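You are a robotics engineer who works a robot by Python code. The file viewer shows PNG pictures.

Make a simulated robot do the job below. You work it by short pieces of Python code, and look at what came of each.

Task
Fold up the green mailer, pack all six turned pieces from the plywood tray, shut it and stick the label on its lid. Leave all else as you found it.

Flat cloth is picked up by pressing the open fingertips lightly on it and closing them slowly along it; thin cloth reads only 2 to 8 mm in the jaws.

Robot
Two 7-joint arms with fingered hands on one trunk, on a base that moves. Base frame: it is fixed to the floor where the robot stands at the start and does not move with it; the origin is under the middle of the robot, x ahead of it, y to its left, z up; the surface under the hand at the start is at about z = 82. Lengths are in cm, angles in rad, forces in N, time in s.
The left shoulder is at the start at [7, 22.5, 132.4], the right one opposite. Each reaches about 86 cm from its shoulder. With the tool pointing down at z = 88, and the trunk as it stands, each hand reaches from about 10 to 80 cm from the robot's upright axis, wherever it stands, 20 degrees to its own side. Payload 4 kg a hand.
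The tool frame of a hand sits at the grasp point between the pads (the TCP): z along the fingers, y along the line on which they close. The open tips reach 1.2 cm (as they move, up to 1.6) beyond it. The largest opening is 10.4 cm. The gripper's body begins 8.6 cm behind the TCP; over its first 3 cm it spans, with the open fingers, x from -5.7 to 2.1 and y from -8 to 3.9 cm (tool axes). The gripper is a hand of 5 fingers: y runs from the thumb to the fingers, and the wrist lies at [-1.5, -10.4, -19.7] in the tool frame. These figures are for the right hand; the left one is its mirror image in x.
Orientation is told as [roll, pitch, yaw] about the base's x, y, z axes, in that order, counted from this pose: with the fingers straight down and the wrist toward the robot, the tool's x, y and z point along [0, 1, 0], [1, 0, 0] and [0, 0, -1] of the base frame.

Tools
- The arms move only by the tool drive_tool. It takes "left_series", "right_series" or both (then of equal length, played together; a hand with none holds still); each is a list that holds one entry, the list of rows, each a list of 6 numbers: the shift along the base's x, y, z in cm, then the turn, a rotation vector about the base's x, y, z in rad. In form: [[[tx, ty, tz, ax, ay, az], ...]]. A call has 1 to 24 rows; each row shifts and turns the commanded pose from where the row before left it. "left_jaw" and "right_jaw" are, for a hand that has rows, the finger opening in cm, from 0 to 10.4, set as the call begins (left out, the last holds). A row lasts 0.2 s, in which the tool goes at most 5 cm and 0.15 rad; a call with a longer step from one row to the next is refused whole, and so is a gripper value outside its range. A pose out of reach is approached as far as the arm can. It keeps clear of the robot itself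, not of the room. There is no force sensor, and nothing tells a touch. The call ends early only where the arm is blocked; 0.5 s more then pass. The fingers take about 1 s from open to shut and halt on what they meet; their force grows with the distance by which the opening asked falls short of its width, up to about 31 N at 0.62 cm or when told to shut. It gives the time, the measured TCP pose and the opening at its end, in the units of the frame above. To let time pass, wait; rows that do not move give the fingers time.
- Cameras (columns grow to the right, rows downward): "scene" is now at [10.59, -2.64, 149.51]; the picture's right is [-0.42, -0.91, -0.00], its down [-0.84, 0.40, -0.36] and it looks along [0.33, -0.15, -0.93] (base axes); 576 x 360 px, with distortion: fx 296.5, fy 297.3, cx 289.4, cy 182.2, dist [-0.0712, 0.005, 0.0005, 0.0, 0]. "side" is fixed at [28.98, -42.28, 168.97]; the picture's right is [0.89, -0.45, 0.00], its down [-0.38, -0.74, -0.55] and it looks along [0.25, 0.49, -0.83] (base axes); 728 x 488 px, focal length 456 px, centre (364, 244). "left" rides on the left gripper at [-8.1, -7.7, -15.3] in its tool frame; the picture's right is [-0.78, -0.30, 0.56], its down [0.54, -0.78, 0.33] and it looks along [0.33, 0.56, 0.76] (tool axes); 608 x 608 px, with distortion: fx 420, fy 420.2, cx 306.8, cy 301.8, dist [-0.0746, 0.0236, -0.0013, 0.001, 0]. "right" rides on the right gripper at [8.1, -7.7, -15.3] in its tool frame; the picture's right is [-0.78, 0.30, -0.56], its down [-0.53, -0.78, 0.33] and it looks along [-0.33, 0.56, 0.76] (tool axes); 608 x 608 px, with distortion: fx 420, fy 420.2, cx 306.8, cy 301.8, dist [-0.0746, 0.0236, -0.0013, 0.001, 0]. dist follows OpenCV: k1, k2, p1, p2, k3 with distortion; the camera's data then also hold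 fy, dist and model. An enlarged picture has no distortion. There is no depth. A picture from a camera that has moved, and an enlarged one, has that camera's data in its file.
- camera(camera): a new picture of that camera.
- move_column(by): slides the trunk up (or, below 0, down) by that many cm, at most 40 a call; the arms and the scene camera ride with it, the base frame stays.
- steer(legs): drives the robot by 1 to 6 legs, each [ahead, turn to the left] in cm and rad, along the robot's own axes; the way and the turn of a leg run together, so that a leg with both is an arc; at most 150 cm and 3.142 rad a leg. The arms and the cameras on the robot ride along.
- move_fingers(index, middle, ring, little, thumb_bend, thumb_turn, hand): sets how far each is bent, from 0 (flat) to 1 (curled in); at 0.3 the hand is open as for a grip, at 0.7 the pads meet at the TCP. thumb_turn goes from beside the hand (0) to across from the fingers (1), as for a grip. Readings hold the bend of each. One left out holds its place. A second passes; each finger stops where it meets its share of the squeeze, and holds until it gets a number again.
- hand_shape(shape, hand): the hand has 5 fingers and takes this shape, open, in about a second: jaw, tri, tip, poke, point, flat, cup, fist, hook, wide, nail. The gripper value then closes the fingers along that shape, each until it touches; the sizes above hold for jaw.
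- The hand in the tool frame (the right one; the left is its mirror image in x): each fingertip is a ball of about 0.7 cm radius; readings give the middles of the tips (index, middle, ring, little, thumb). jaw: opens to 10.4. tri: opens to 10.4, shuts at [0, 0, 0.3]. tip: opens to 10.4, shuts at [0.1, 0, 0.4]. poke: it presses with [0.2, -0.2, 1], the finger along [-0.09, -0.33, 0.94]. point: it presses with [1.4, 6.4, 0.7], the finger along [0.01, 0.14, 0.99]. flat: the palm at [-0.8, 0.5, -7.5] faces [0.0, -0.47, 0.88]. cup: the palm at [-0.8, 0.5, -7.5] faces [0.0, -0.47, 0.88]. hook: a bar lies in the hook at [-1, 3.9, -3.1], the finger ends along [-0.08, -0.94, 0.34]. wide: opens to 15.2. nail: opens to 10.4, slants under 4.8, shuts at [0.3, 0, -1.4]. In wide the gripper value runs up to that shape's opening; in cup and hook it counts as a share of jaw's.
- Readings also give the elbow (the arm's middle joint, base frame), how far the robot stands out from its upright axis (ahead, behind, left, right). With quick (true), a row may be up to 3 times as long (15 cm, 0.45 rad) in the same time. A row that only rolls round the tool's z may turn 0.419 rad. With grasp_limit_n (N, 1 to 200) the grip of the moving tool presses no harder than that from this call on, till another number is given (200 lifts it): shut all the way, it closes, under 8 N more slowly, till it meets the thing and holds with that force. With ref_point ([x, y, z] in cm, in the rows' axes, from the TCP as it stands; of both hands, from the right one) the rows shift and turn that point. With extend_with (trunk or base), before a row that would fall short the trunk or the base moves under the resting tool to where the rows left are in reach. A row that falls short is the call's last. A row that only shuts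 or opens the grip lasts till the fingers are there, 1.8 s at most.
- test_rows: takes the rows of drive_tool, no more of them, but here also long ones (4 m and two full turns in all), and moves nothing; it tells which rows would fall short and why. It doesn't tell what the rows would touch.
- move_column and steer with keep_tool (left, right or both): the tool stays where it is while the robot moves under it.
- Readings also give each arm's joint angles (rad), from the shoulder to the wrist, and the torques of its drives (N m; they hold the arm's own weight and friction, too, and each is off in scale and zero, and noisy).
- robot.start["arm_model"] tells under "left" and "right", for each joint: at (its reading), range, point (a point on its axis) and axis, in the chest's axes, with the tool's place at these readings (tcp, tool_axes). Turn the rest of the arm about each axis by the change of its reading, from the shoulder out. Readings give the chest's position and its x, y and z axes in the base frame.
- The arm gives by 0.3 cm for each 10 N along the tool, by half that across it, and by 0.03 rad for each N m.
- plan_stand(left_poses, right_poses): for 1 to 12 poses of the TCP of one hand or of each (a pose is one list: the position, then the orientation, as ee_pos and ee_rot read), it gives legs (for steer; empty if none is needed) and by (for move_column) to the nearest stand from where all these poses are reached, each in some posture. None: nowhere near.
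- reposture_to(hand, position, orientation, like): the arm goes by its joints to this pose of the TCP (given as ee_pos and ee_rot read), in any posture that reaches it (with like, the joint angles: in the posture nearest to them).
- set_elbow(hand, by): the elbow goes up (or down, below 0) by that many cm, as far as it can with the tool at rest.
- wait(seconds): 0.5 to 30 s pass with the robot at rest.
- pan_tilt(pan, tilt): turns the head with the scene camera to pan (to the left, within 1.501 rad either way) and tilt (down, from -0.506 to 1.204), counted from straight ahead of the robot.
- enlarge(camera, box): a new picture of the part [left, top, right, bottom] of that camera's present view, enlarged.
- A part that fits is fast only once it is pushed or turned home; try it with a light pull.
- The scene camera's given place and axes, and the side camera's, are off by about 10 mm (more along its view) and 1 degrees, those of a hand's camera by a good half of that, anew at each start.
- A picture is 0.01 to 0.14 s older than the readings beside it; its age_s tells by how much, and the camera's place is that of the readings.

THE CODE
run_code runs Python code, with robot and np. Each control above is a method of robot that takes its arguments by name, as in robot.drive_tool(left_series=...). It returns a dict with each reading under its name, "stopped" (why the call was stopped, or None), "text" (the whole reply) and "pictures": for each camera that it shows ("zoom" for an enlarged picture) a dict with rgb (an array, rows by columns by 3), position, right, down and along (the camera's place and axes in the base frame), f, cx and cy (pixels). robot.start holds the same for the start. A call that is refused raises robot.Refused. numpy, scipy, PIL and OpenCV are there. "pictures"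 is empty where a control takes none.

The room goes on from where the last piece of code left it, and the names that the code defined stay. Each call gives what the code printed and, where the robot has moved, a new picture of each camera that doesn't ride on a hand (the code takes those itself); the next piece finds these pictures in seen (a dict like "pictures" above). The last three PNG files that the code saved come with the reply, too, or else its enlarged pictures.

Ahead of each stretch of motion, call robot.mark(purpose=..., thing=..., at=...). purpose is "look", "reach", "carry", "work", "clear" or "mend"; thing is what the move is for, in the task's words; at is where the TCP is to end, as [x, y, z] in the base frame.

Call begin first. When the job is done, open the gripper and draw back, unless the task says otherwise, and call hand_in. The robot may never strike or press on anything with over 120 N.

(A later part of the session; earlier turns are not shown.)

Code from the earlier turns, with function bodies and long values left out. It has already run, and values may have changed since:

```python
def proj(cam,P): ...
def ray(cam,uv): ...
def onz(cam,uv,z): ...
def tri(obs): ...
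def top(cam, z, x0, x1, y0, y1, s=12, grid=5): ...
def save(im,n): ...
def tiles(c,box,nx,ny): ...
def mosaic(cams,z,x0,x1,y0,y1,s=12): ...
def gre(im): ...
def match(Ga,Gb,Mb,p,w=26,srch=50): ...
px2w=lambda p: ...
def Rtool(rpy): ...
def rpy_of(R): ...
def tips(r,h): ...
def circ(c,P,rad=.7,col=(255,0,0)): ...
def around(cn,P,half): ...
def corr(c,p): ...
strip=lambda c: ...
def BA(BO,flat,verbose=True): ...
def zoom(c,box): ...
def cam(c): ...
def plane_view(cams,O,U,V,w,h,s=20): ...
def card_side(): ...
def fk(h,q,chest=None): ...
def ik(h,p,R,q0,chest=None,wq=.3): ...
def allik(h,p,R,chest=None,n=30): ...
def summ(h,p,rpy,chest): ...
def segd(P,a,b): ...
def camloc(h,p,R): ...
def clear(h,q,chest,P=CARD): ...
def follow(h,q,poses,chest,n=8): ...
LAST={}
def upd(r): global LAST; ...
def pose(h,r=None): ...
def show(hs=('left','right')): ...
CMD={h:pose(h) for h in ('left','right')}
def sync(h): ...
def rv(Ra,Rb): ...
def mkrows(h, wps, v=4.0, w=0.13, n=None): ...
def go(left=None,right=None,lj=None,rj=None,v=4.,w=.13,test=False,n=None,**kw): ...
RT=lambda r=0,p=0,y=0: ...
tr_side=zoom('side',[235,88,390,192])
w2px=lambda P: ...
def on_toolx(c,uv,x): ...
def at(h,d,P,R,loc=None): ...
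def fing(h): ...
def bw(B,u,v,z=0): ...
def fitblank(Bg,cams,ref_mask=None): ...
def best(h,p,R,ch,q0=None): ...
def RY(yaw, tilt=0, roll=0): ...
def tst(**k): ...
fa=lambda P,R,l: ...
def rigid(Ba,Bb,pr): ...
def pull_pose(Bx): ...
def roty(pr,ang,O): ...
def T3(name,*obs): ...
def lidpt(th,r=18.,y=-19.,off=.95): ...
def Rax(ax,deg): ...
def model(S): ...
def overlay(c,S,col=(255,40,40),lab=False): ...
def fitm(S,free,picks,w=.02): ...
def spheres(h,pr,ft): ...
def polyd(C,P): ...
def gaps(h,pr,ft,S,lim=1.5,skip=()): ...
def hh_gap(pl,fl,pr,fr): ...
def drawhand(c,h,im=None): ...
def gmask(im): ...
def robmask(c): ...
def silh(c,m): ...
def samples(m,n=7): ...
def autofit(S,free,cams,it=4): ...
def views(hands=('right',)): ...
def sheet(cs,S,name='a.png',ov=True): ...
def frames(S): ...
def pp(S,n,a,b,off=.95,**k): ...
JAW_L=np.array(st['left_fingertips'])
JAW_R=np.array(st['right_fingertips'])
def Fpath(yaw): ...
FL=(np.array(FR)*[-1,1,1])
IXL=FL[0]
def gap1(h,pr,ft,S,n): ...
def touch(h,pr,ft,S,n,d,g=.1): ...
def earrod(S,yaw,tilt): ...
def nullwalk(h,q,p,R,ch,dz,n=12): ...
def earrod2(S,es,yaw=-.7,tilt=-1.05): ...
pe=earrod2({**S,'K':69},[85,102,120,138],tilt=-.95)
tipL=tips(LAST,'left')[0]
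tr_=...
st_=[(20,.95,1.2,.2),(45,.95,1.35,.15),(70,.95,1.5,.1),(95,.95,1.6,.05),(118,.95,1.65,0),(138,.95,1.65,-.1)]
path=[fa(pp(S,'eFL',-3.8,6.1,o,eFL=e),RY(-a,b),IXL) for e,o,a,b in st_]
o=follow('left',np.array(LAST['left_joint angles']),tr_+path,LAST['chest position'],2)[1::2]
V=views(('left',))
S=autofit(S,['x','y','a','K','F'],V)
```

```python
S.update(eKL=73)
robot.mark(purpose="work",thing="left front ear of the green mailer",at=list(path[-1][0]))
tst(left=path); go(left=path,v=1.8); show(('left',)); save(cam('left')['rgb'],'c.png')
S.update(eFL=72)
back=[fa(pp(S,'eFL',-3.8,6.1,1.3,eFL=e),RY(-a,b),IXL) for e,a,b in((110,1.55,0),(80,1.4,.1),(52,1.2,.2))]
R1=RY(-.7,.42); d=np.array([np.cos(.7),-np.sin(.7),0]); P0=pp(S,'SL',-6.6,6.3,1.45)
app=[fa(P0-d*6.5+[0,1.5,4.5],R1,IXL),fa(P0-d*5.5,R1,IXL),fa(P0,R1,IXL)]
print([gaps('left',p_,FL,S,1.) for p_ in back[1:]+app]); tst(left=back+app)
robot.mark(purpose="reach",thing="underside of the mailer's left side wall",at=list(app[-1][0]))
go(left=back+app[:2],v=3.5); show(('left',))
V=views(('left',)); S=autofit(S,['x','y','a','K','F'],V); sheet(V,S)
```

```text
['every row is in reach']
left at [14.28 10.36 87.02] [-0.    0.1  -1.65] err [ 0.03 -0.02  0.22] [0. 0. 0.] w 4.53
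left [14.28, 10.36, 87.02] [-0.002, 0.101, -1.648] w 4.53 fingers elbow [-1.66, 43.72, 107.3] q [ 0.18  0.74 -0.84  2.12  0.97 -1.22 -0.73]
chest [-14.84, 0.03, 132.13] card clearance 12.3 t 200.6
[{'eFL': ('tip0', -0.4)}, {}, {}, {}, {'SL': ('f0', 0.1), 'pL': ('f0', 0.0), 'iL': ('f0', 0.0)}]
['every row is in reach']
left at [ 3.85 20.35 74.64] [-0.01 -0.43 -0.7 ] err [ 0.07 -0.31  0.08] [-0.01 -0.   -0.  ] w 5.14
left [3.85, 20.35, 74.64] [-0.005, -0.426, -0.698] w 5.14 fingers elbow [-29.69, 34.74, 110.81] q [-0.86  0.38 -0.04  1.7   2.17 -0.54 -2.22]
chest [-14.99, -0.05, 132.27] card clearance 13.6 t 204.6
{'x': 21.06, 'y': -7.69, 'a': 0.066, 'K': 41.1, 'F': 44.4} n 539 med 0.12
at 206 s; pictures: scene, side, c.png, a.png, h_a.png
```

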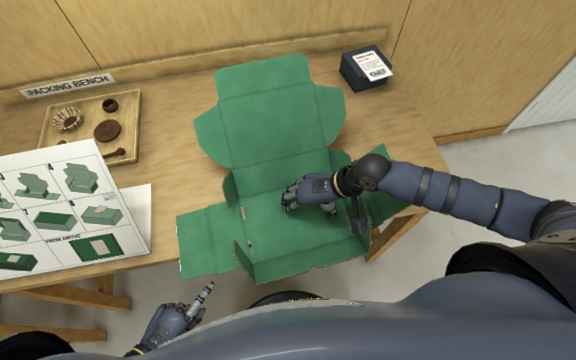

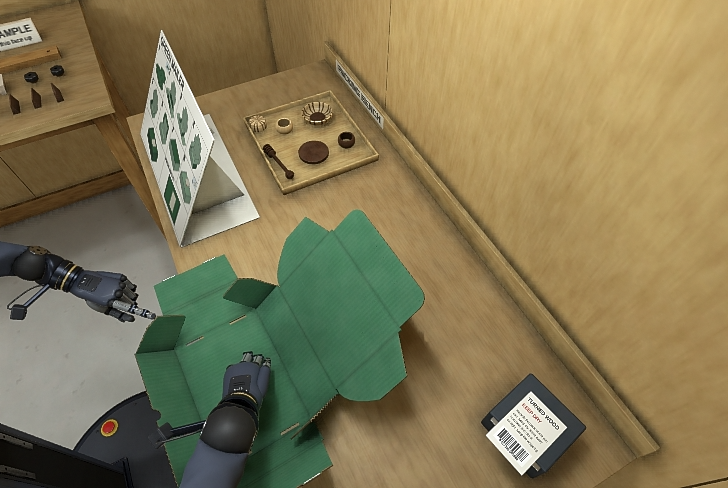

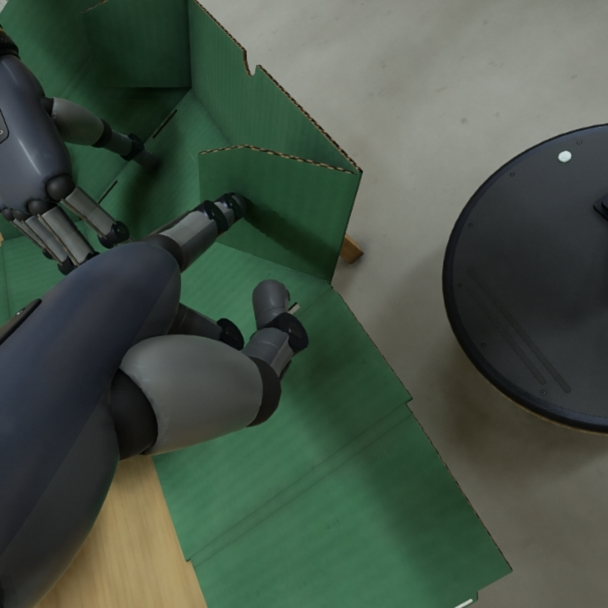

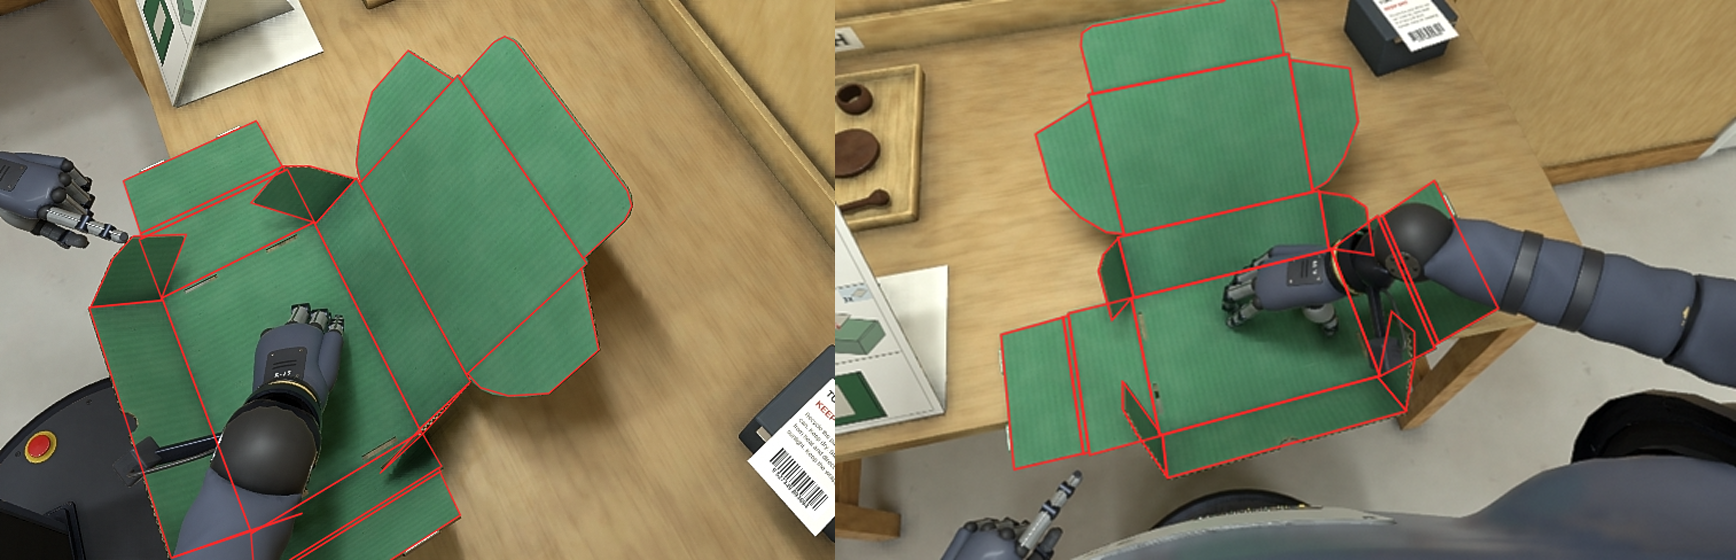

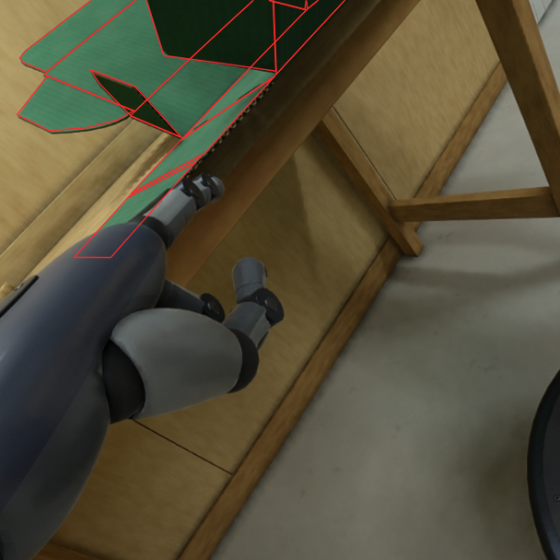

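```python
sch=[(15,-6.4,.72,.42),(35,-5,.85,.32),(55,-3,1.05,.28),(75,-1,1.2,.33),(95,0,1.3,.42),(110,0,1.33,.42),(123,0,1.35,.4)]
arc=[fa(pp(S,'SL',u,6.3,SL=s),RY(-a,b),IXL) for s,u,a,b in sch]
for (s,*_),p_ in zip(sch,arc): print(s,gaps('left',p_,FL,{**S,'SL':s},1.,('eFL','eKL')))
print(gaps('right',pose('right'),JAW_R,{**S,'SL':120,'eFL':145,'eKL':145},3))
o=follow('left',np.array(LAST['left_joint angles']),app[2:]+arc,LAST['chest position'],2)[1::2]
print([round(clear('left',q,LAST['chest position']),1) for q,e,_ in o],o[-1][0]); tst(left=app[2:]+arc)
go(left=app[2:],v=2.5)
robot.mark(purpose="work",thing="left side wall of the green mailer",at=list(arc[-1][0]))
go(left=arc,v=1.8); show(('left',))
V=views(('left',)); S.update(SL=115,eFL=130,eKL=130); S=autofit(S,['x','y','a','K','F','SL'],V); sheet(V,S)
```

```text
15 {'SL': ('f0', 0.0), 'pL': ('f0', 0.0), 'iL': ('f0', 0.1)}
35 {'SL': ('tip0', 0.2), 'pL': ('f0', 0.5), 'iL': ('f0', 0.5)}
55 {'SL': ('tip0', 0.1), 'pL': ('tip0', 0.8)}
75 {'SL': ('tip0', 0.2)}
95 {'SL': ('tip0', 0.1)}
110 {'SL': ('tip0', 0.2)}
123 {'SL': ('tip0', 0.1)}
{'floor': ('tip4', 0.1), 'table': ('tip4', 0.4)}
[np.float64(11.1), np.float64(10.8), np.float64(9.3), np.float64(7.5), np.float64(5.1), np.float64(3.0), np.float64(2.8), np.float64(2.8)] [ 0.41  0.94 -1.3   1.73  2.24 -0.36 -1.71]
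['every row is in reach']
left at [ 7.95 17.   74.62] [-0.   -0.42 -0.7 ] err [-0.04 -0.12  0.06] [-0.01 -0.   -0.  ] w 5.11
left at [19.98 10.62 82.49] [-0.01 -0.42 -1.34] err [ 0.24 -0.08  0.51] [-0.02  0.    0.  ] w 4.8
left [19.98, 10.62, 82.49] [-0.006, -0.417, -1.345] w 4.8 fingers elbow [-0.12, 47.49, 112.16] q [ 0.32  0.92 -1.16  1.73  2.14 -0.42 -1.64]
chest [-14.83, 0.17, 132.43] card clearance 2.6 t 212.7
{'x': 21.17, 'y': -7.64, 'a': 0.059, 'K': 36.4, 'F': 39.5, 'SL': 120.4} n 478 med 0.11
at 214 s; pictures: scene, side, a.png, h_a.png
```

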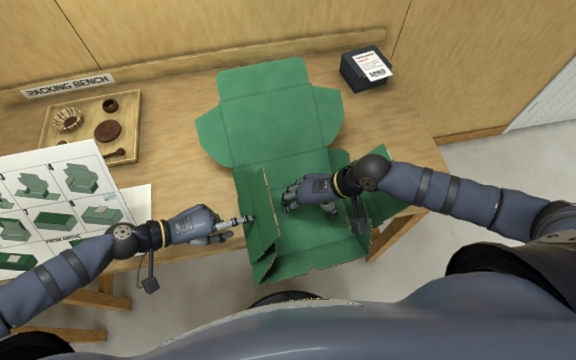

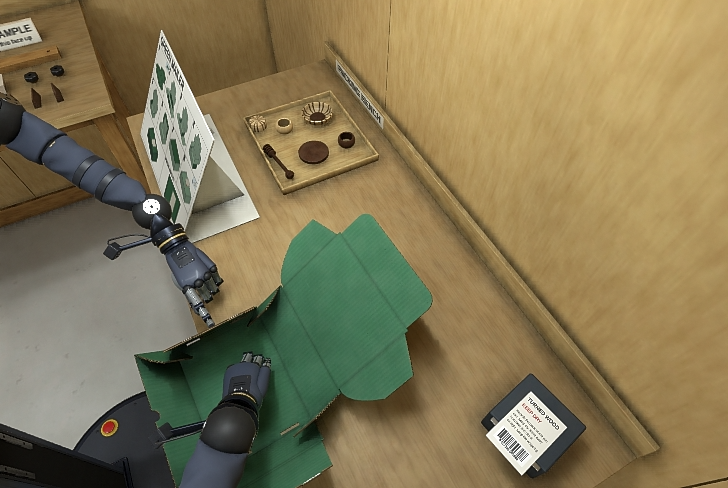

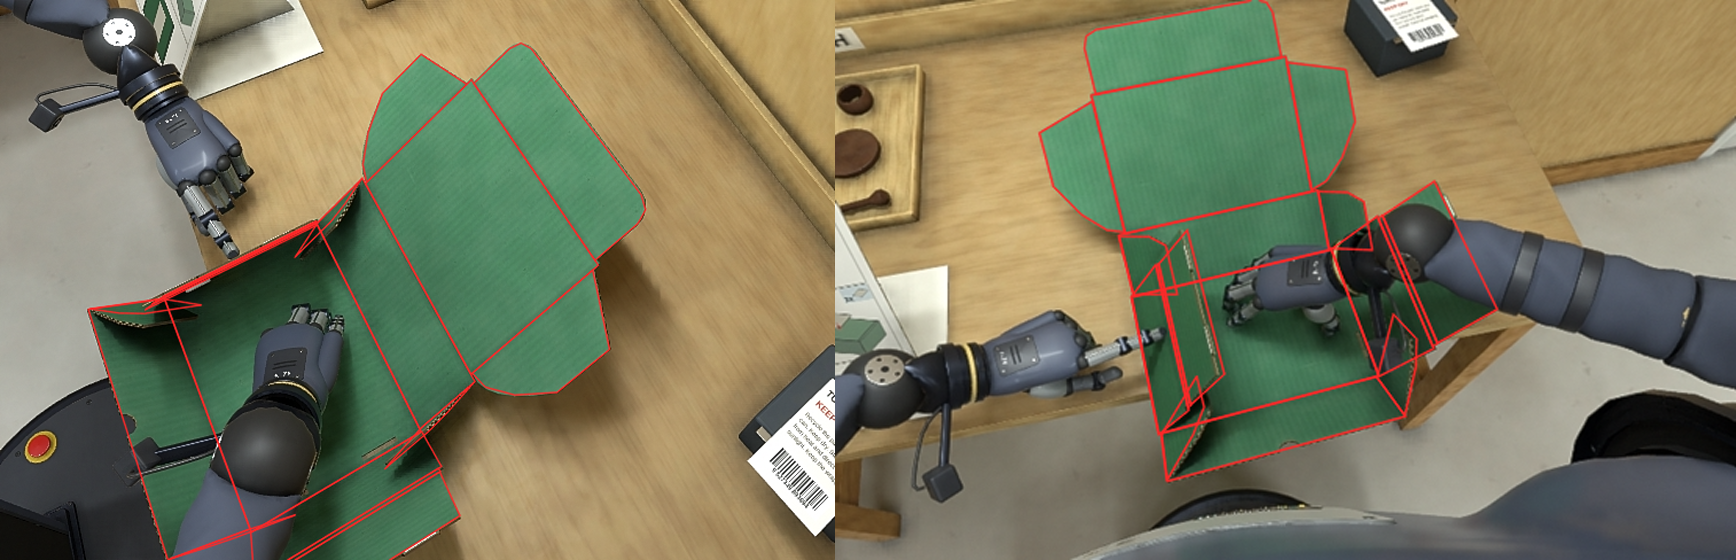

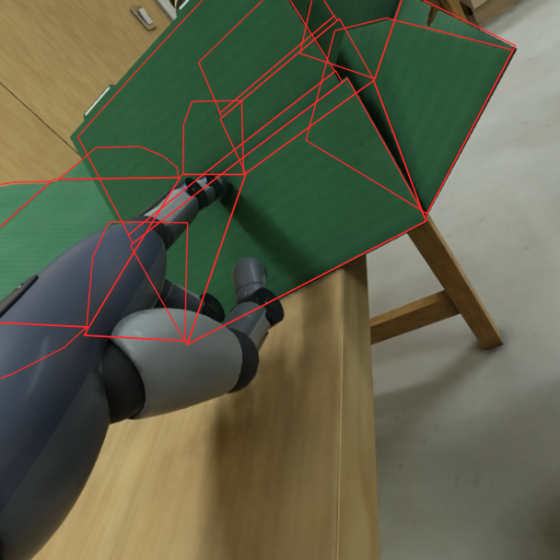

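```python
back=[fa(pp(S,'SL',u,6.3,o,SL=s),RY(-a,b),IXL) for s,u,o,a,b in [(100,-1.5,1.0,1.2,.4),(80,-3.5,1.0,1.05,.33),(60,-6,1.3,.9,.3),(52,-11.5,2,.8,.25)]]
o=follow('left',np.array(LAST['left_joint angles']),back,LAST['chest position'],2)[1::2]
print([round(clear('left',q,LAST['chest position']),1) for q,e,_ in o]); tst(left=back)
robot.mark(purpose="clear",thing="left side wall of the green mailer",at=list(back[-1][0]))
go(left=back,v=3); show(('left',))
V=views(('left',)); S.update(SL=58,eFL=76,eKL=76); S=autofit(S,['x','y','a','K','F','SL','SR'],V); sheet(V,S)
za=zoom('side',[560,370,700,470]); zb=zoom('scene',[330,10,450,100]); zc=zoom('side',[300,30,400,110])
save(np.hstack([za['rgb'],zc['rgb']]),'b.png'); save(zb['rgb'],'c.png')
```

```text
[np.float64(6.0), np.float64(9.1), np.float64(11.0), np.float64(15.6)]
['every row is in reach']
left at [ 3.19 16.95 81.43] [-0.   -0.26 -0.8 ] err [-0.12 -0.28  0.29] [-0.01 -0.    0.  ] w 4.84
left [3.19, 16.95, 81.43] [-0.004, -0.255, -0.796] w 4.84 fingers elbow [-11.82, 52.04, 117.87] q [-0.33  1.15 -1.12  2.1   1.92  0.42 -1.48]
chest [-14.94, 0.01, 132.43] card clearance 15.8 t 218.4
{'x': 21.15, 'y': -7.88, 'a': 0.087, 'K': 35.8, 'F': 41.0, 'SL': 53.7, 'SR': 49.8} n 509 med 0.1
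at 223 s; pictures: scene, side, h_a.png, b.png, c.png
```

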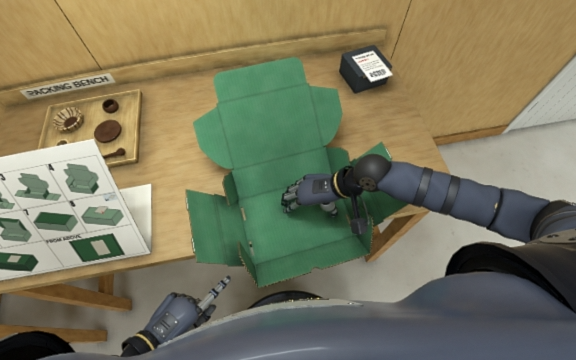

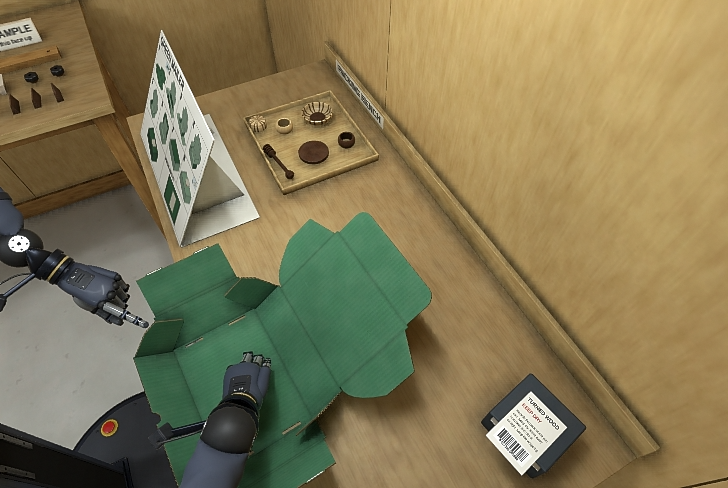

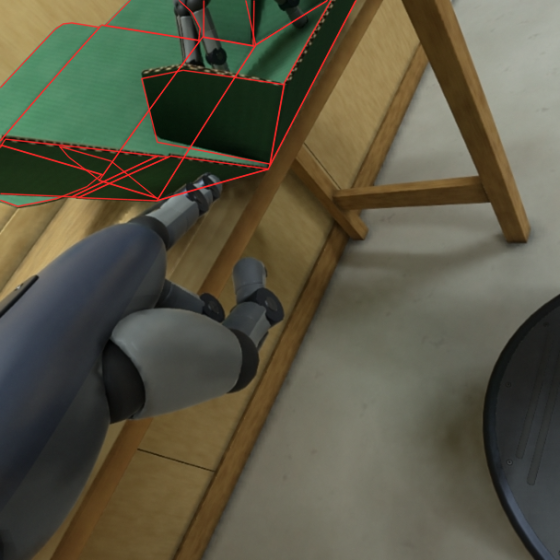

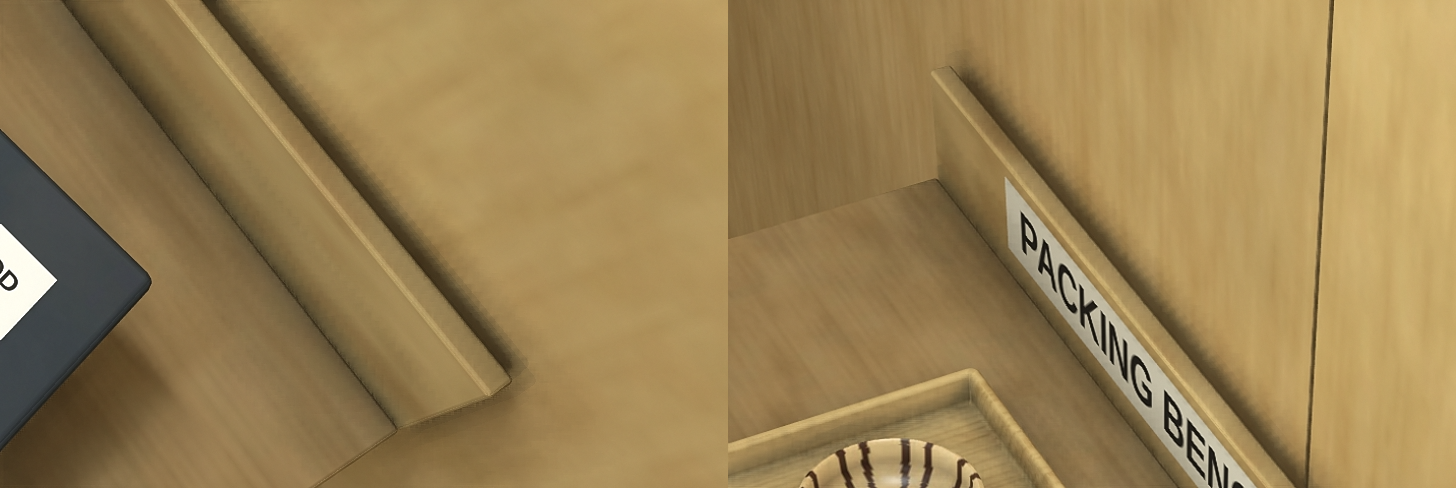

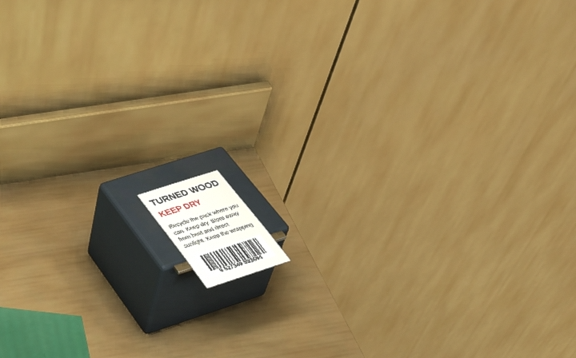

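```python
T3('rail bottom',(za,(397,430)),(zb,(255,148))); T3('rail top',(za,(490,396)),(zb,(271,88)))
print(onz(za,(397,430),82),onz(za,(62,0),82),onz(zc,(938-728,180),82),onz(zc,(1178-728,488),82),onz(za,(510,378),90))
zd=zoom('side',[470,365,600,488]); save(zd['rgb'],'a.png')
save(top(tr_side,83,42,78,26,64,s=22,grid=2),'b.png')
```

```text
rail bottom [ 78.81 -52.01  81.85] [0.1 0.1]
rail top [ 79.09 -51.96  87.81] [0.01 0.01]
[ 78.8  -51.93  82.  ] [ 78.76 -34.24  82.  ] [78.05 79.25 82.  ] [78.16 51.91 82.  ] [ 78.77 -51.6   90.  ]
at 225 s; pictures: a.png, b.png
```

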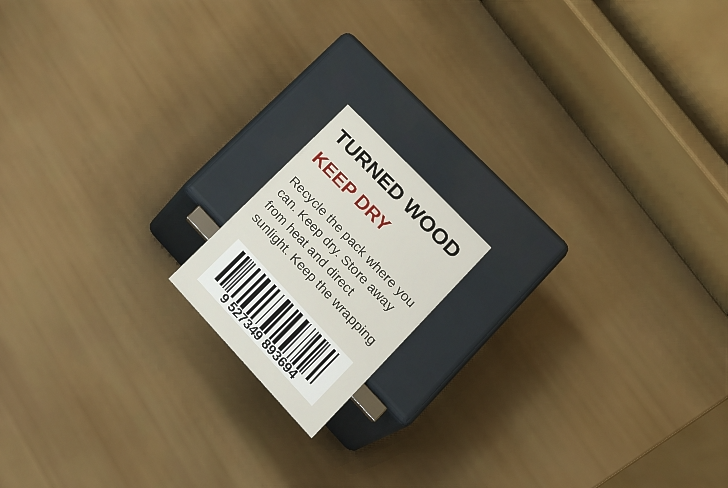

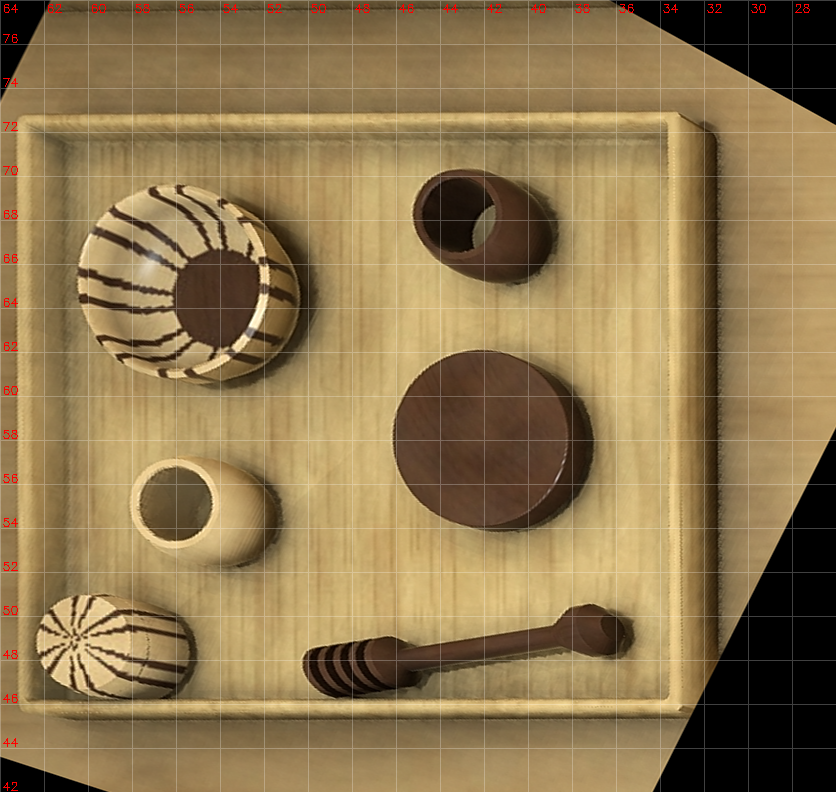

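```python
Bq=dict(c=np.array([S['x'],S['y']]),a=S['a'])
THR=JAW_R[4]
def thumb_at(u,v,h,yaw,tilt,B_): return fa(bw(B_,u,v,h),RY(yaw,tilt),THR)
for yaw in (.9,1.05):
    W_=[(CMD['right'][0]+[0,0,4],None),thumb_at(-13,-4,8,yaw,0,Bq),thumb_at(-16.3,-1.5,7,yaw,0,Bq),thumb_at(-16.3,-1.5,3.0,yaw,0,Bq)]
    B2=dict(c=Bq['c']+[9,1],a=Bq['a']); B3=dict(c=Bq['c']+[20,2.5],a=Bq['a'])
    W2=[thumb_at(-15.6,-1.5,3.0,.6,.1,B2),thumb_at(-15.9,-1.5,2.3,Bq['a'],.3,B3)]
    print(yaw,[gaps('right',p_,JAW_R,S,1) for p_ in W_[1:]],gaps('right',W2[0],JAW_R,{**S,'x':B2['c'][0],'y':B2['c'][1]},1),gaps('right',W2[1],JAW_R,{**S,'x':B3['c'][0],'y':B3['c'][1]},1)); tst(right=W_+W2)
Lw=[((3,21,92),RY(-.9,.0)),((12,17,104),RY(-1.2,-.2))]
print([gaps('left',p_,FL,S,2) for p_ in Lw]); tst(left=Lw)
for q,e,a in follow('left',np.array(LAST['left_joint angles']),Lw,LAST['chest position'],3): print(q,round(e,2),round(clear('left',q,LAST['chest position']),1))
print('at the rail')
for bx in (8,12):
    ch=[bx,0,132.4]; q=np.array([.9,.5,-1.3,1.0,1.4,-1.1,-.6])
    for P in [(68.2,24.8,93.8),(68.2,15.2,96.8),(68.2,8,91.7),(68.2,9.7,85.4)]: q=best('left',P,RY(-1.57),ch,q)
    best('right',(61,-4.5,87),RY(0,.3),ch,np.array([.6,.5,-.9,1.4,.3,-.8,.8]))
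```

```text
0.9 [{}, {}, {}] {'F': ('tip4', 0.8)} {}
['every row is in reach']
1.05 [{}, {}, {'F': ('tip0', 0.4)}] {'F': ('tip4', 0.8)} {}
['every row is in reach']
[{}, {}]
['left hand would fall short: row 1, 2 (row 1: joint 4 at its end (1 is at the shoulder); short by 1.1 cm and 0.017 rad; the last pose is in reach with the trunk moved by 10.0 cm; with extend_with the robot looks for a place from which the rows are in reach)']
[-0.23  1.28 -1.2   2.27  2.25  0.46 -1.75] 0.0 16.6
[-0.14  1.41 -1.25  2.41  2.56  0.5  -1.99] 0.0 17.6
[-0.24  1.53 -1.05  2.49  2.83  0.44 -2.17] 0.9 18.0
[-1.13  1.99  0.    2.49  2.84  0.35 -1.78] 2.43 15.6
[-0.94  2.44  0.05  2.49  2.84  0.24 -1.36] 2.68 15.1
[-0.74  2.55  0.09  2.49  2.84  0.05 -1.24] 1.81 16.2
at the rail
left [68.2 24.8 93.8] q [ 1.01  0.6  -1.02  0.91  1.73 -1.35 -1.48] err 0.00 0.000 margin 0.66 elbow [ 39.  40. 118.] wrist [ 70.  35. 114.] card 5.5
left [68.2 15.2 96.8] q [ 1.04  0.52 -1.06  1.07  1.67 -1.29 -1.22] err 0.00 0.000 margin 0.72 elbow [ 41.  37. 118.] wrist [ 70.  26. 117.] card 6.4
left [68.2  8.  91.7] q [ 1.    0.35 -1.1   0.95  1.6  -1.17 -1.22] err 0.00 0.000 margin 0.75 elbow [ 42.  32. 116.] wrist [ 70.  18. 111.] card 5.2
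left [68.2  9.7 85.4] q [ 0.95  0.28 -1.09  0.73  1.63 -1.13 -1.42] err 0.00 0.000 margin 0.68 elbow [ 42.  30. 114.] wrist [ 70.  20. 105.] card 3.5
right [61.  -4.5 87. ] q [ 0.35  0.31 -0.98  1.69 -0.37 -1.13  1.14] err 0.00 0.000 margin 0.72 elbow [ 27. -31. 103.] wrist [ 45.  -6. 103.] 
left [68.2 24.8 93.8] q [ 0.92  0.74 -1.02  1.17  1.75 -1.29 -1.37] err 0.00 0.000 margin 0.72 elbow [ 40.  43. 118.] wrist [ 70.  35. 114.] card 5.5
left [68.2 15.2 96.8] q [ 0.98  0.63 -1.07  1.31  1.66 -1.24 -1.11] err 0.00 0.000 margin 0.77 elbow [ 42.  41. 118.] wrist [ 70.  26. 117.] card 6.7
left [68.2  8.  91.7] q [ 0.94  0.46 -1.13  1.2   1.57 -1.13 -1.08] err 0.00 0.000 margin 0.86 elbow [ 44.  36. 115.] wrist [ 70.  18. 111.] card 5.6
left [68.2  9.7 85.4] q [ 0.87  0.41 -1.12  1.03  1.59 -1.07 -1.26] err 0.00 0.000 margin 0.82 elbow [ 43.  34. 113.] wrist [ 70.  20. 105.] card 3.7
right [61.  -4.5 87. ] q [ 0.26  0.35 -1.    1.8  -0.43 -1.18  1.16] err 0.00 0.000 margin 0.71 elbow [ 28. -32. 102.] wrist [ 45.  -6. 103.]
at 228 s; pictures: scene, side
```

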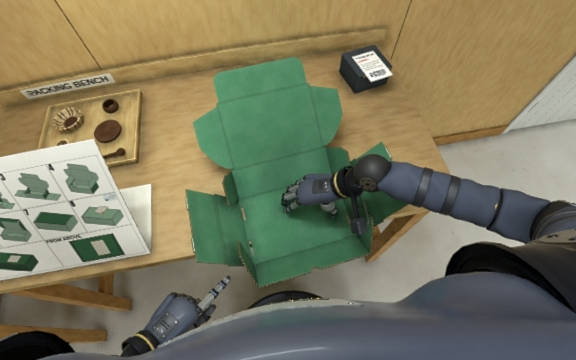

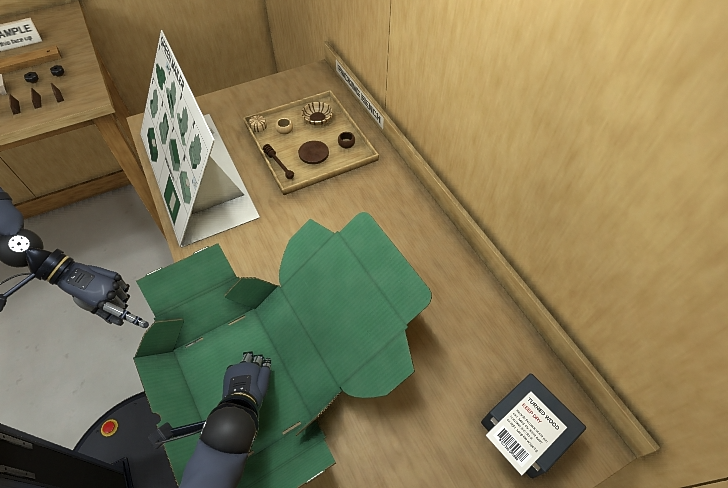

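```python
W_=[(CMD['right'][0]+[0,0,4],None),thumb_at(-12,-4.5,8,1.0,0,Bq),thumb_at(-16.3,-1.5,7,.9,0,Bq),thumb_at(-16.3,-1.5,3.0,.9,0,Bq)]
robot.mark(purpose="reach",thing="front wall of the green mailer",at=list(W_[-1][0]))
go(right=W_,v=3)
robot.mark(purpose="carry",thing="green mailer, towards the bench's back rail",at=list(W2[-1][0]))
go(right=W2,v=2); show()
V=views(); S.update(x=B3['c'][0]-1,y=B3['c'][1]-.5); S=autofit(S,['x','y','a','K','F'],V,it=6); sheet(V,S)
```

```text
right at [ 8.4  -6.19 85.31] [-0.01  0.    0.9 ] err [-0.32  0.04 -0.13] [-0. -0. -0.] w 9.91
right at [30.89 -7.82 86.2 ] [-0.01 -0.29  0.09] err [-0.08  0.01 -0.26] [-0.01  0.01 -0.  ] w 10.34
left [3.34, 16.93, 81.33] [-0.005, -0.25, -0.798] w 5.27 fingers elbow [-11.85, 51.71, 117.53] q [-0.33  1.15 -1.13  2.11  1.94  0.42 -1.5 ]
right [30.89, -7.82, 86.2] [-0.005, -0.29, 0.085] w 10.34 jaw elbow [-9.39, -28.97, 99.83] q [-0.09  0.24 -0.61  1.92 -0.43 -0.94  0.72]
chest [-14.92, 0.13, 132.37] card clearance 15.7 t 233.5
{'x': 39.65, 'y': -5.58, 'a': 0.176, 'K': 35.7, 'F': 46.0} n 489 med 0.1
at 233 s; pictures: scene, side, a.png, h_a.png
```

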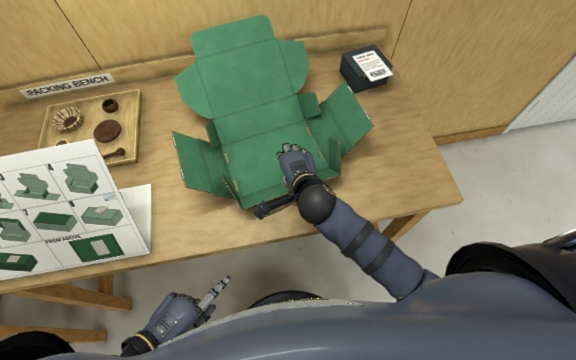

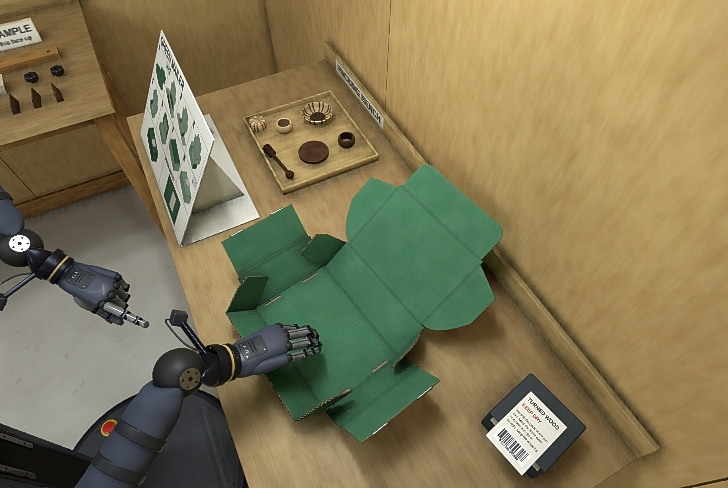

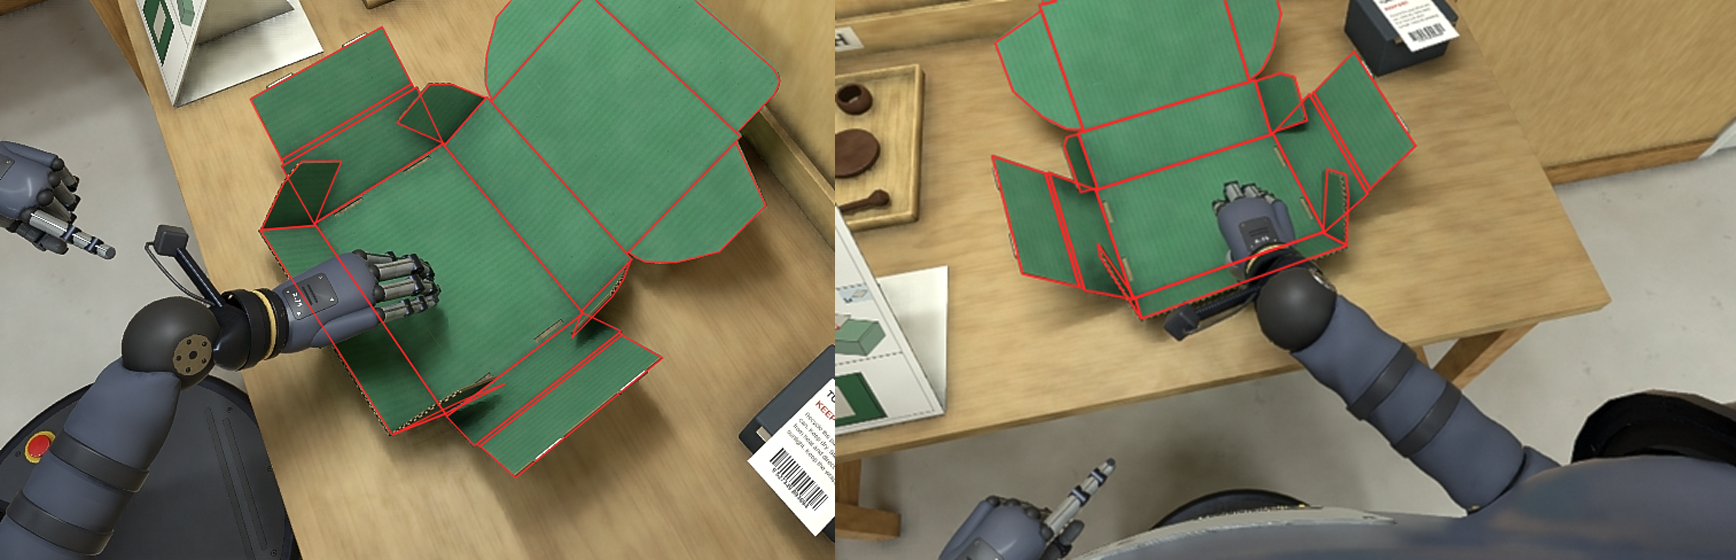

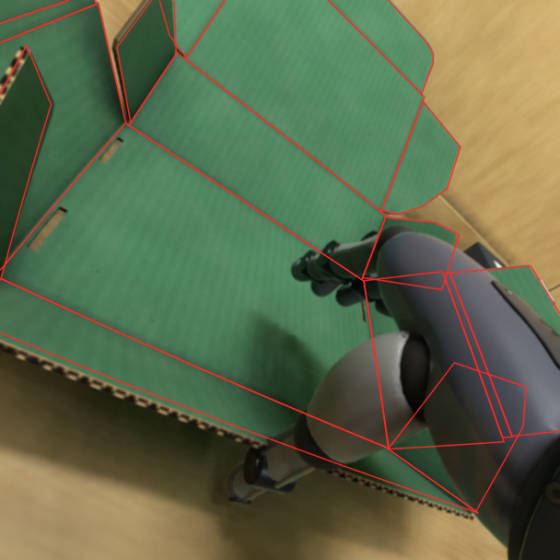

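```python
robot.mark(purpose="reach",thing="front wall of the green mailer: pinch it",at=list(CMD['right'][0]+[0,-.6,.3]))
Lw=[((11,15,86),RY(-.6,.1)),((22,9,97),RY(-.6,0))]
print([gaps('left',p_,FL,S,3) for p_ in Lw],[hh_gap(p_,FL,pose('right'),JAW_R) for p_ in Lw]); tst(left=Lw)
for q,e,a in follow('left',np.array(LAST['left_joint angles']),Lw,LAST['chest position'],3): print(q,round(e,2),[round(clear('left',q,[bx,0,132.4]),1) for bx in(-15,-5,0,5,11)])
go(right=[(CMD['right'][0]+[0,-.6,.3],None)],rj=0,n=6); fing('right')
V=views(); S.update(x=S['x']+2.5,F=58); S=autofit(S,['x','y','a','K','F'],V,it=6); sheet(V,S)
```

```text
[{}, {}] [('tip0', 'cam', 10.6), ('th', 'cam', 5.0)]
['left hand would fall short: row 2 (row 2: joint 3, 5 at its end (1 is at the shoulder); short by 10.6 cm and 0.07 rad; another posture of the arm reaches the last pose; with extend_with the robot looks for a place from which the rows are in reach)']
[-0.18  1.16 -1.21  2.19  2.3   0.52 -1.76] 0.0 [np.float64(14.8), np.float64(8.3), np.float64(5.6), np.float64(2.8), np.float64(-0.4)]
[-0.05  1.14 -1.26  2.26  2.58  0.64 -1.93] 0.0 [np.float64(14.1), np.float64(8.2), np.float64(5.7), np.float64(3.2), np.float64(0.2)]
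[ 0.06  1.1  -1.27  2.32  2.81  0.78 -2.05] 0.0 [np.float64(13.5), np.float64(8.3), np.float64(6.0), np.float64(3.8), np.float64(0.3)]
[ 1.37  0.77 -2.55  2.38  2.84  1.07 -1.31] 0.03 [np.float64(14.0), np.float64(9.3), np.float64(6.5), np.float64(2.3), np.float64(-0.6)]
[ 1.49  0.76 -2.55  2.4   2.84  1.01 -1.26] 0.86 [np.float64(14.2), np.float64(9.4), np.float64(6.1), np.float64(2.6), np.float64(1.5)]
[ 1.62  0.74 -2.55  2.37  2.84  0.91 -1.17] 1.56 [np.float64(14.2), np.float64(8.9), np.float64(5.6), np.float64(3.3), np.float64(4.0)]
right at [30.98 -8.38 86.78] [-0.01 -0.29  0.09] err [0.01 0.05 0.02] [-0.01  0.01 -0.  ] w 6.11
right tips tool [[0.7, 3.76, 0.4], [-1.11, 3.6, 0.4], [-2.68, 3.71, -0.03], [-4.34, 4.0, -1.17], [-0.05, -3.78, 0.31]] 
   world [[34.62, -7.36, 87.47], [34.62, -9.18, 87.44], [34.74, -10.74, 87.89], [34.83, -12.39, 89.08], [27.47, -8.74, 85.4]] 
   torq [6.17, -0.24, 1.51, 6.27, -0.52, 0.9, -0.07]
{'x': 40.32, 'y': -5.6, 'a': 0.195, 'K': 34.6, 'F': 48.2} n 495 med 0.15
at 237 s; pictures: scene, side, a.png, h_a.png
```

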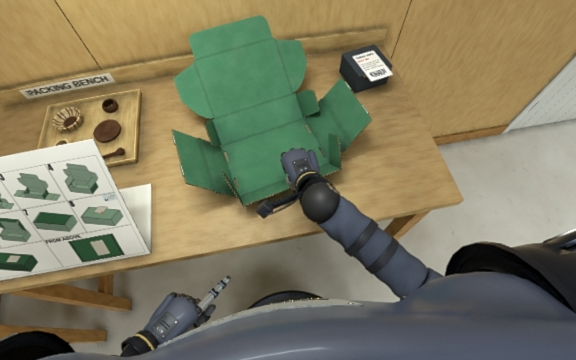

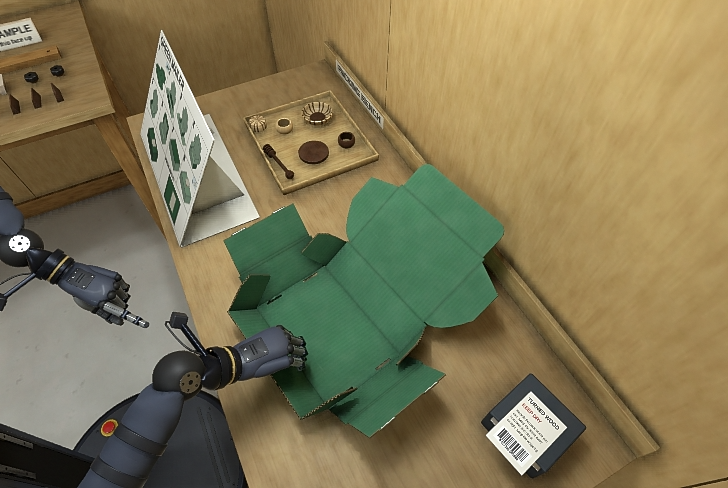

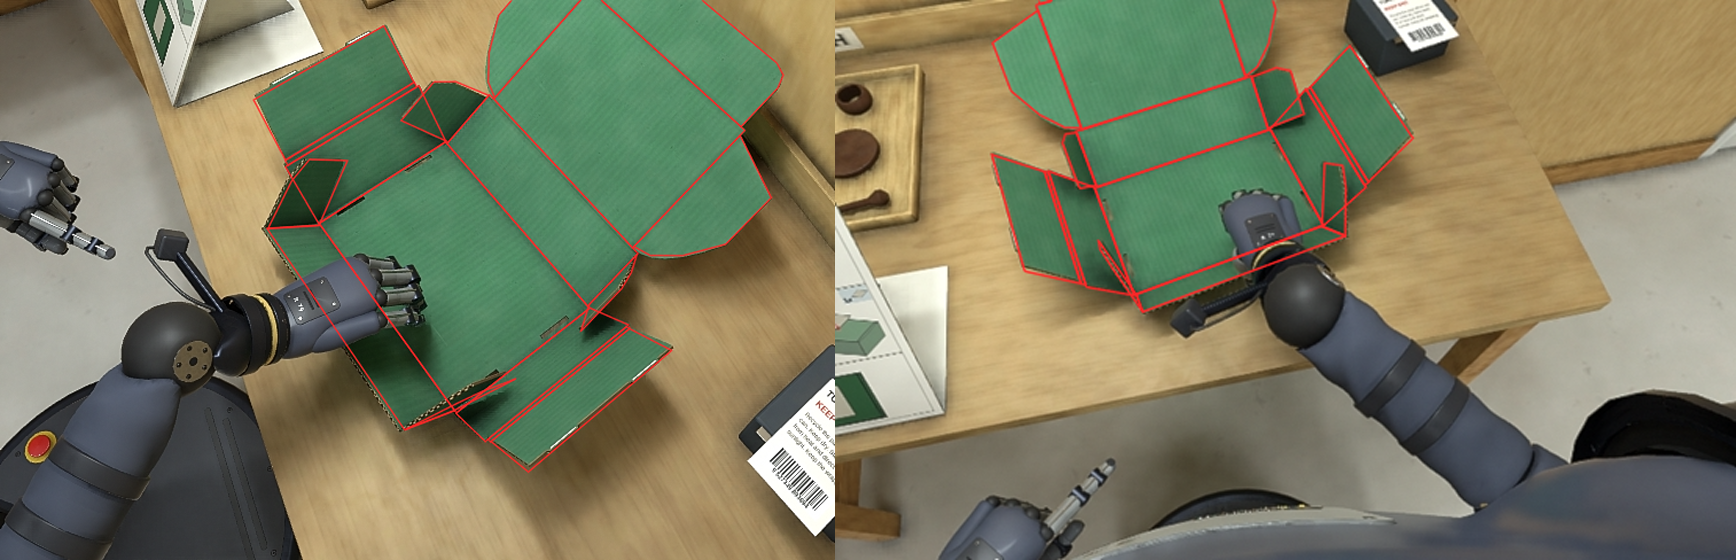

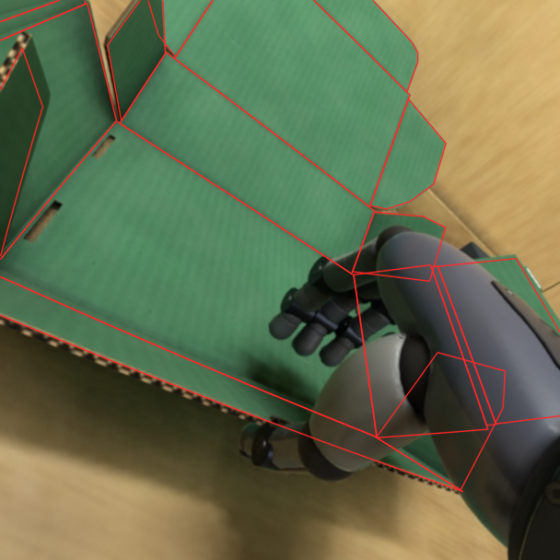

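```python
upd(robot.wait(seconds=.6)); fing('right'); print(LAST['right_width'],LAST['right_bend'],pose('right')[0])
save(zoom('right',[200,280,480,560])['rgb'],'a.png'); save(zoom('side',[215,300,375,440])['rgb'],'b.png')
```

```text
right tips tool [[0.64, -0.42, 0.2], [-1.09, -0.22, 0.33], [-2.75, -0.11, 0.04], [-4.21, 0.19, -1.15], [0.1, -1.54, 0.09]] 
   world [[30.6, -7.76, 86.46], [30.98, -9.46, 86.41], [31.15, -11.11, 86.73], [31.23, -12.56, 87.96], [29.55, -8.39, 86.25]] 
   torq [5.29, -1.11, 1.44, 6.59, -0.59, 0.52, -0.03]
0.02 [0.72, 0.72, 0.72, 0.72, 0.62, 1.0] [31.   -8.36 86.78]
at 238 s; pictures: scene, side, a.png, b.png
```

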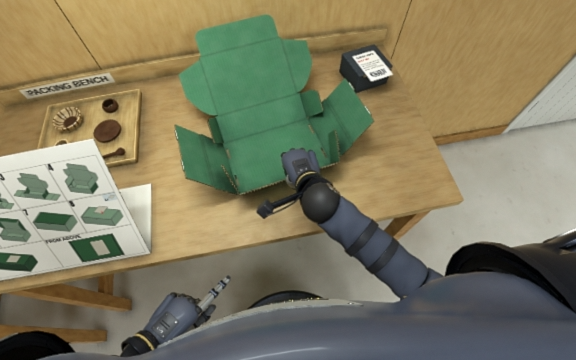

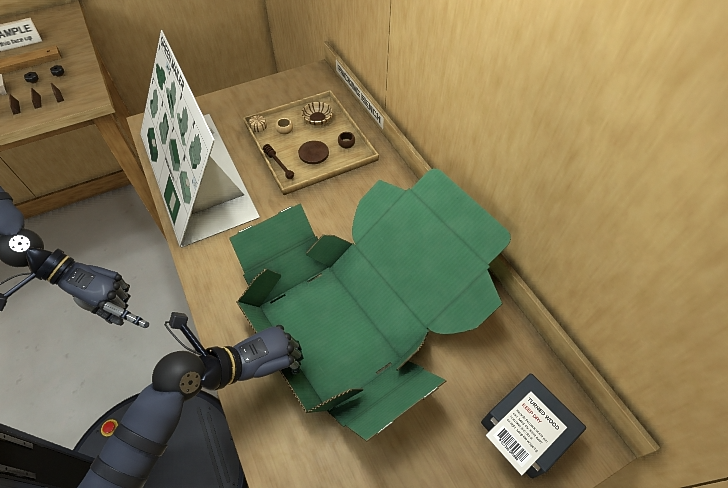

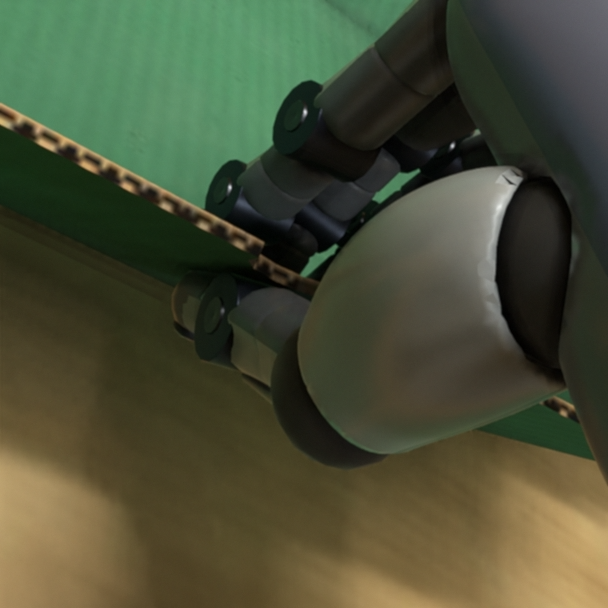

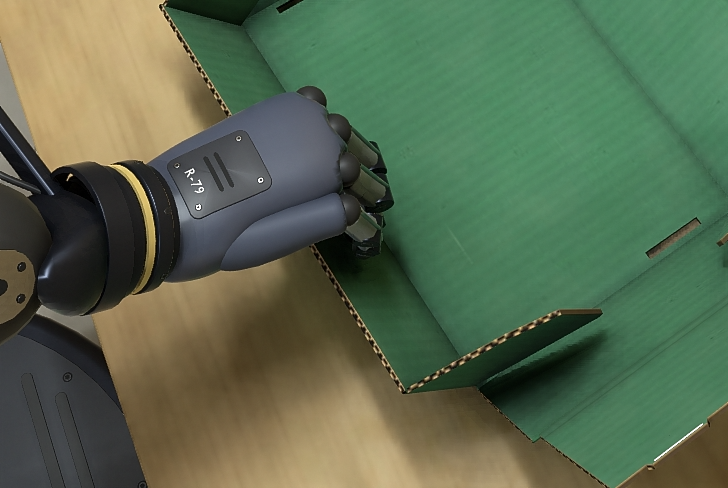

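```python
def views(hands=('right',),box=None):
    m=np.vstack(list(model(S).values())); out=[]
    for cn_,(W,Hh) in (('side',(728,488)),('scene',(576,360))):
        c=cam(cn_); u=proj(c,m); l,t=np.clip(u.min(0)-25,0,[W-60,Hh-60]); r_,b=np.clip(u.max(0)+25,[60,60],[W,Hh]); out.append(zoom(cn_,[l,t,r_,b]))
    return out+[cam(h) for h in hands]
S.update(F=65,pitch=-5,z=.8,x=41.3,a=.15); V=views(); S=autofit(S,['x','y','z','a','K','F','pitch','roll'],V,it=6); sheet(V,S)
ch=LAST['chest position']; qL=np.array(LAST['left_joint angles'])
for P,rpy in (((24,12,100),(0,0,-.6)),((28,12,102),(0,0,-.9)),((22,8,103),(0,0,-.4))):
    for q0 in ([1.2,.4,-1.8,2.1,.4,-1.0,.9],[1.4,.5,-1.9,2.1,.8,-1.0,.7]):
        qt,e,a=ik('left',np.array(P,float),Rtool(rpy),np.array(q0),ch); print(P,qt,round(e,2),fk('left',qt,ch)[2][3].round(0),[round(clear('left',qt,[bx,0,132.4]),1) for bx in(-15,-5,0,5,11)],hh_gap((np.array(P,float),Rtool(rpy)),JAW_L,pose('right'),JAW_R),gaps('left',(np.array(P,float),Rtool(rpy)),JAW_L,S,4))
```

```text
{'x': 40.35, 'y': -6.24, 'z': 0.49, 'a': 0.158, 'K': 37.9, 'F': 60.6, 'pitch': -3.1, 'roll': 0.2} n 623 med 0.09
(24, 12, 100) [ 1.25  0.99 -1.75  2.38  0.56 -1.02  1.05] 0.0 [ 11.  49. 126.] [np.float64(13.2), np.float64(9.2), np.float64(8.4), np.float64(8.0), np.float64(9.7)] ('tip0', 'cam', 11.3) {}
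(24, 12, 100) [ 1.3   0.98 -1.81  2.38  0.56 -1.    1.09] 0.0 [ 11.  49. 127.] [np.float64(13.2), np.float64(9.2), np.float64(8.6), np.float64(8.2), np.float64(10.0)] ('tip0', 'cam', 11.3) {}
(28, 12, 102) [ 1.41  0.99 -1.77  2.21  0.99 -0.77  0.51] 0.0 [ 11.  49. 129.] [np.float64(11.1), np.float64(8.8), np.float64(9.8), np.float64(11.2), np.float64(14.2)] ('tip0', 'cam', 13.0) {}
(28, 12, 102) [ 1.49  0.98 -1.86  2.21  0.98 -0.73  0.55] 0.0 [ 12.  49. 130.] [np.float64(11.1), np.float64(8.8), np.float64(9.9), np.float64(11.5), np.float64(14.6)] ('tip0', 'cam', 13.0) {}
(22, 8, 103) [ 1.22  0.78 -1.65  2.47  0.53 -1.41  1.36] 0.0 [ 15.  44. 124.] [np.float64(18.2), np.float64(11.7), np.float64(9.9), np.float64(9.5), np.float64(11.0)] ('tip0', 'cam', 8.8) {}
(22, 8, 103) [ 1.3   0.77 -1.73  2.47  0.54 -1.38  1.41] 0.0 [ 16.  44. 125.] [np.float64(18.2), np.float64(12.9), np.float64(11.2), np.float64(10.5), np.float64(11.8)] ('tip0', 'cam', 8.8) {}
at 238 s; pictures: a.png, h_a.png
```

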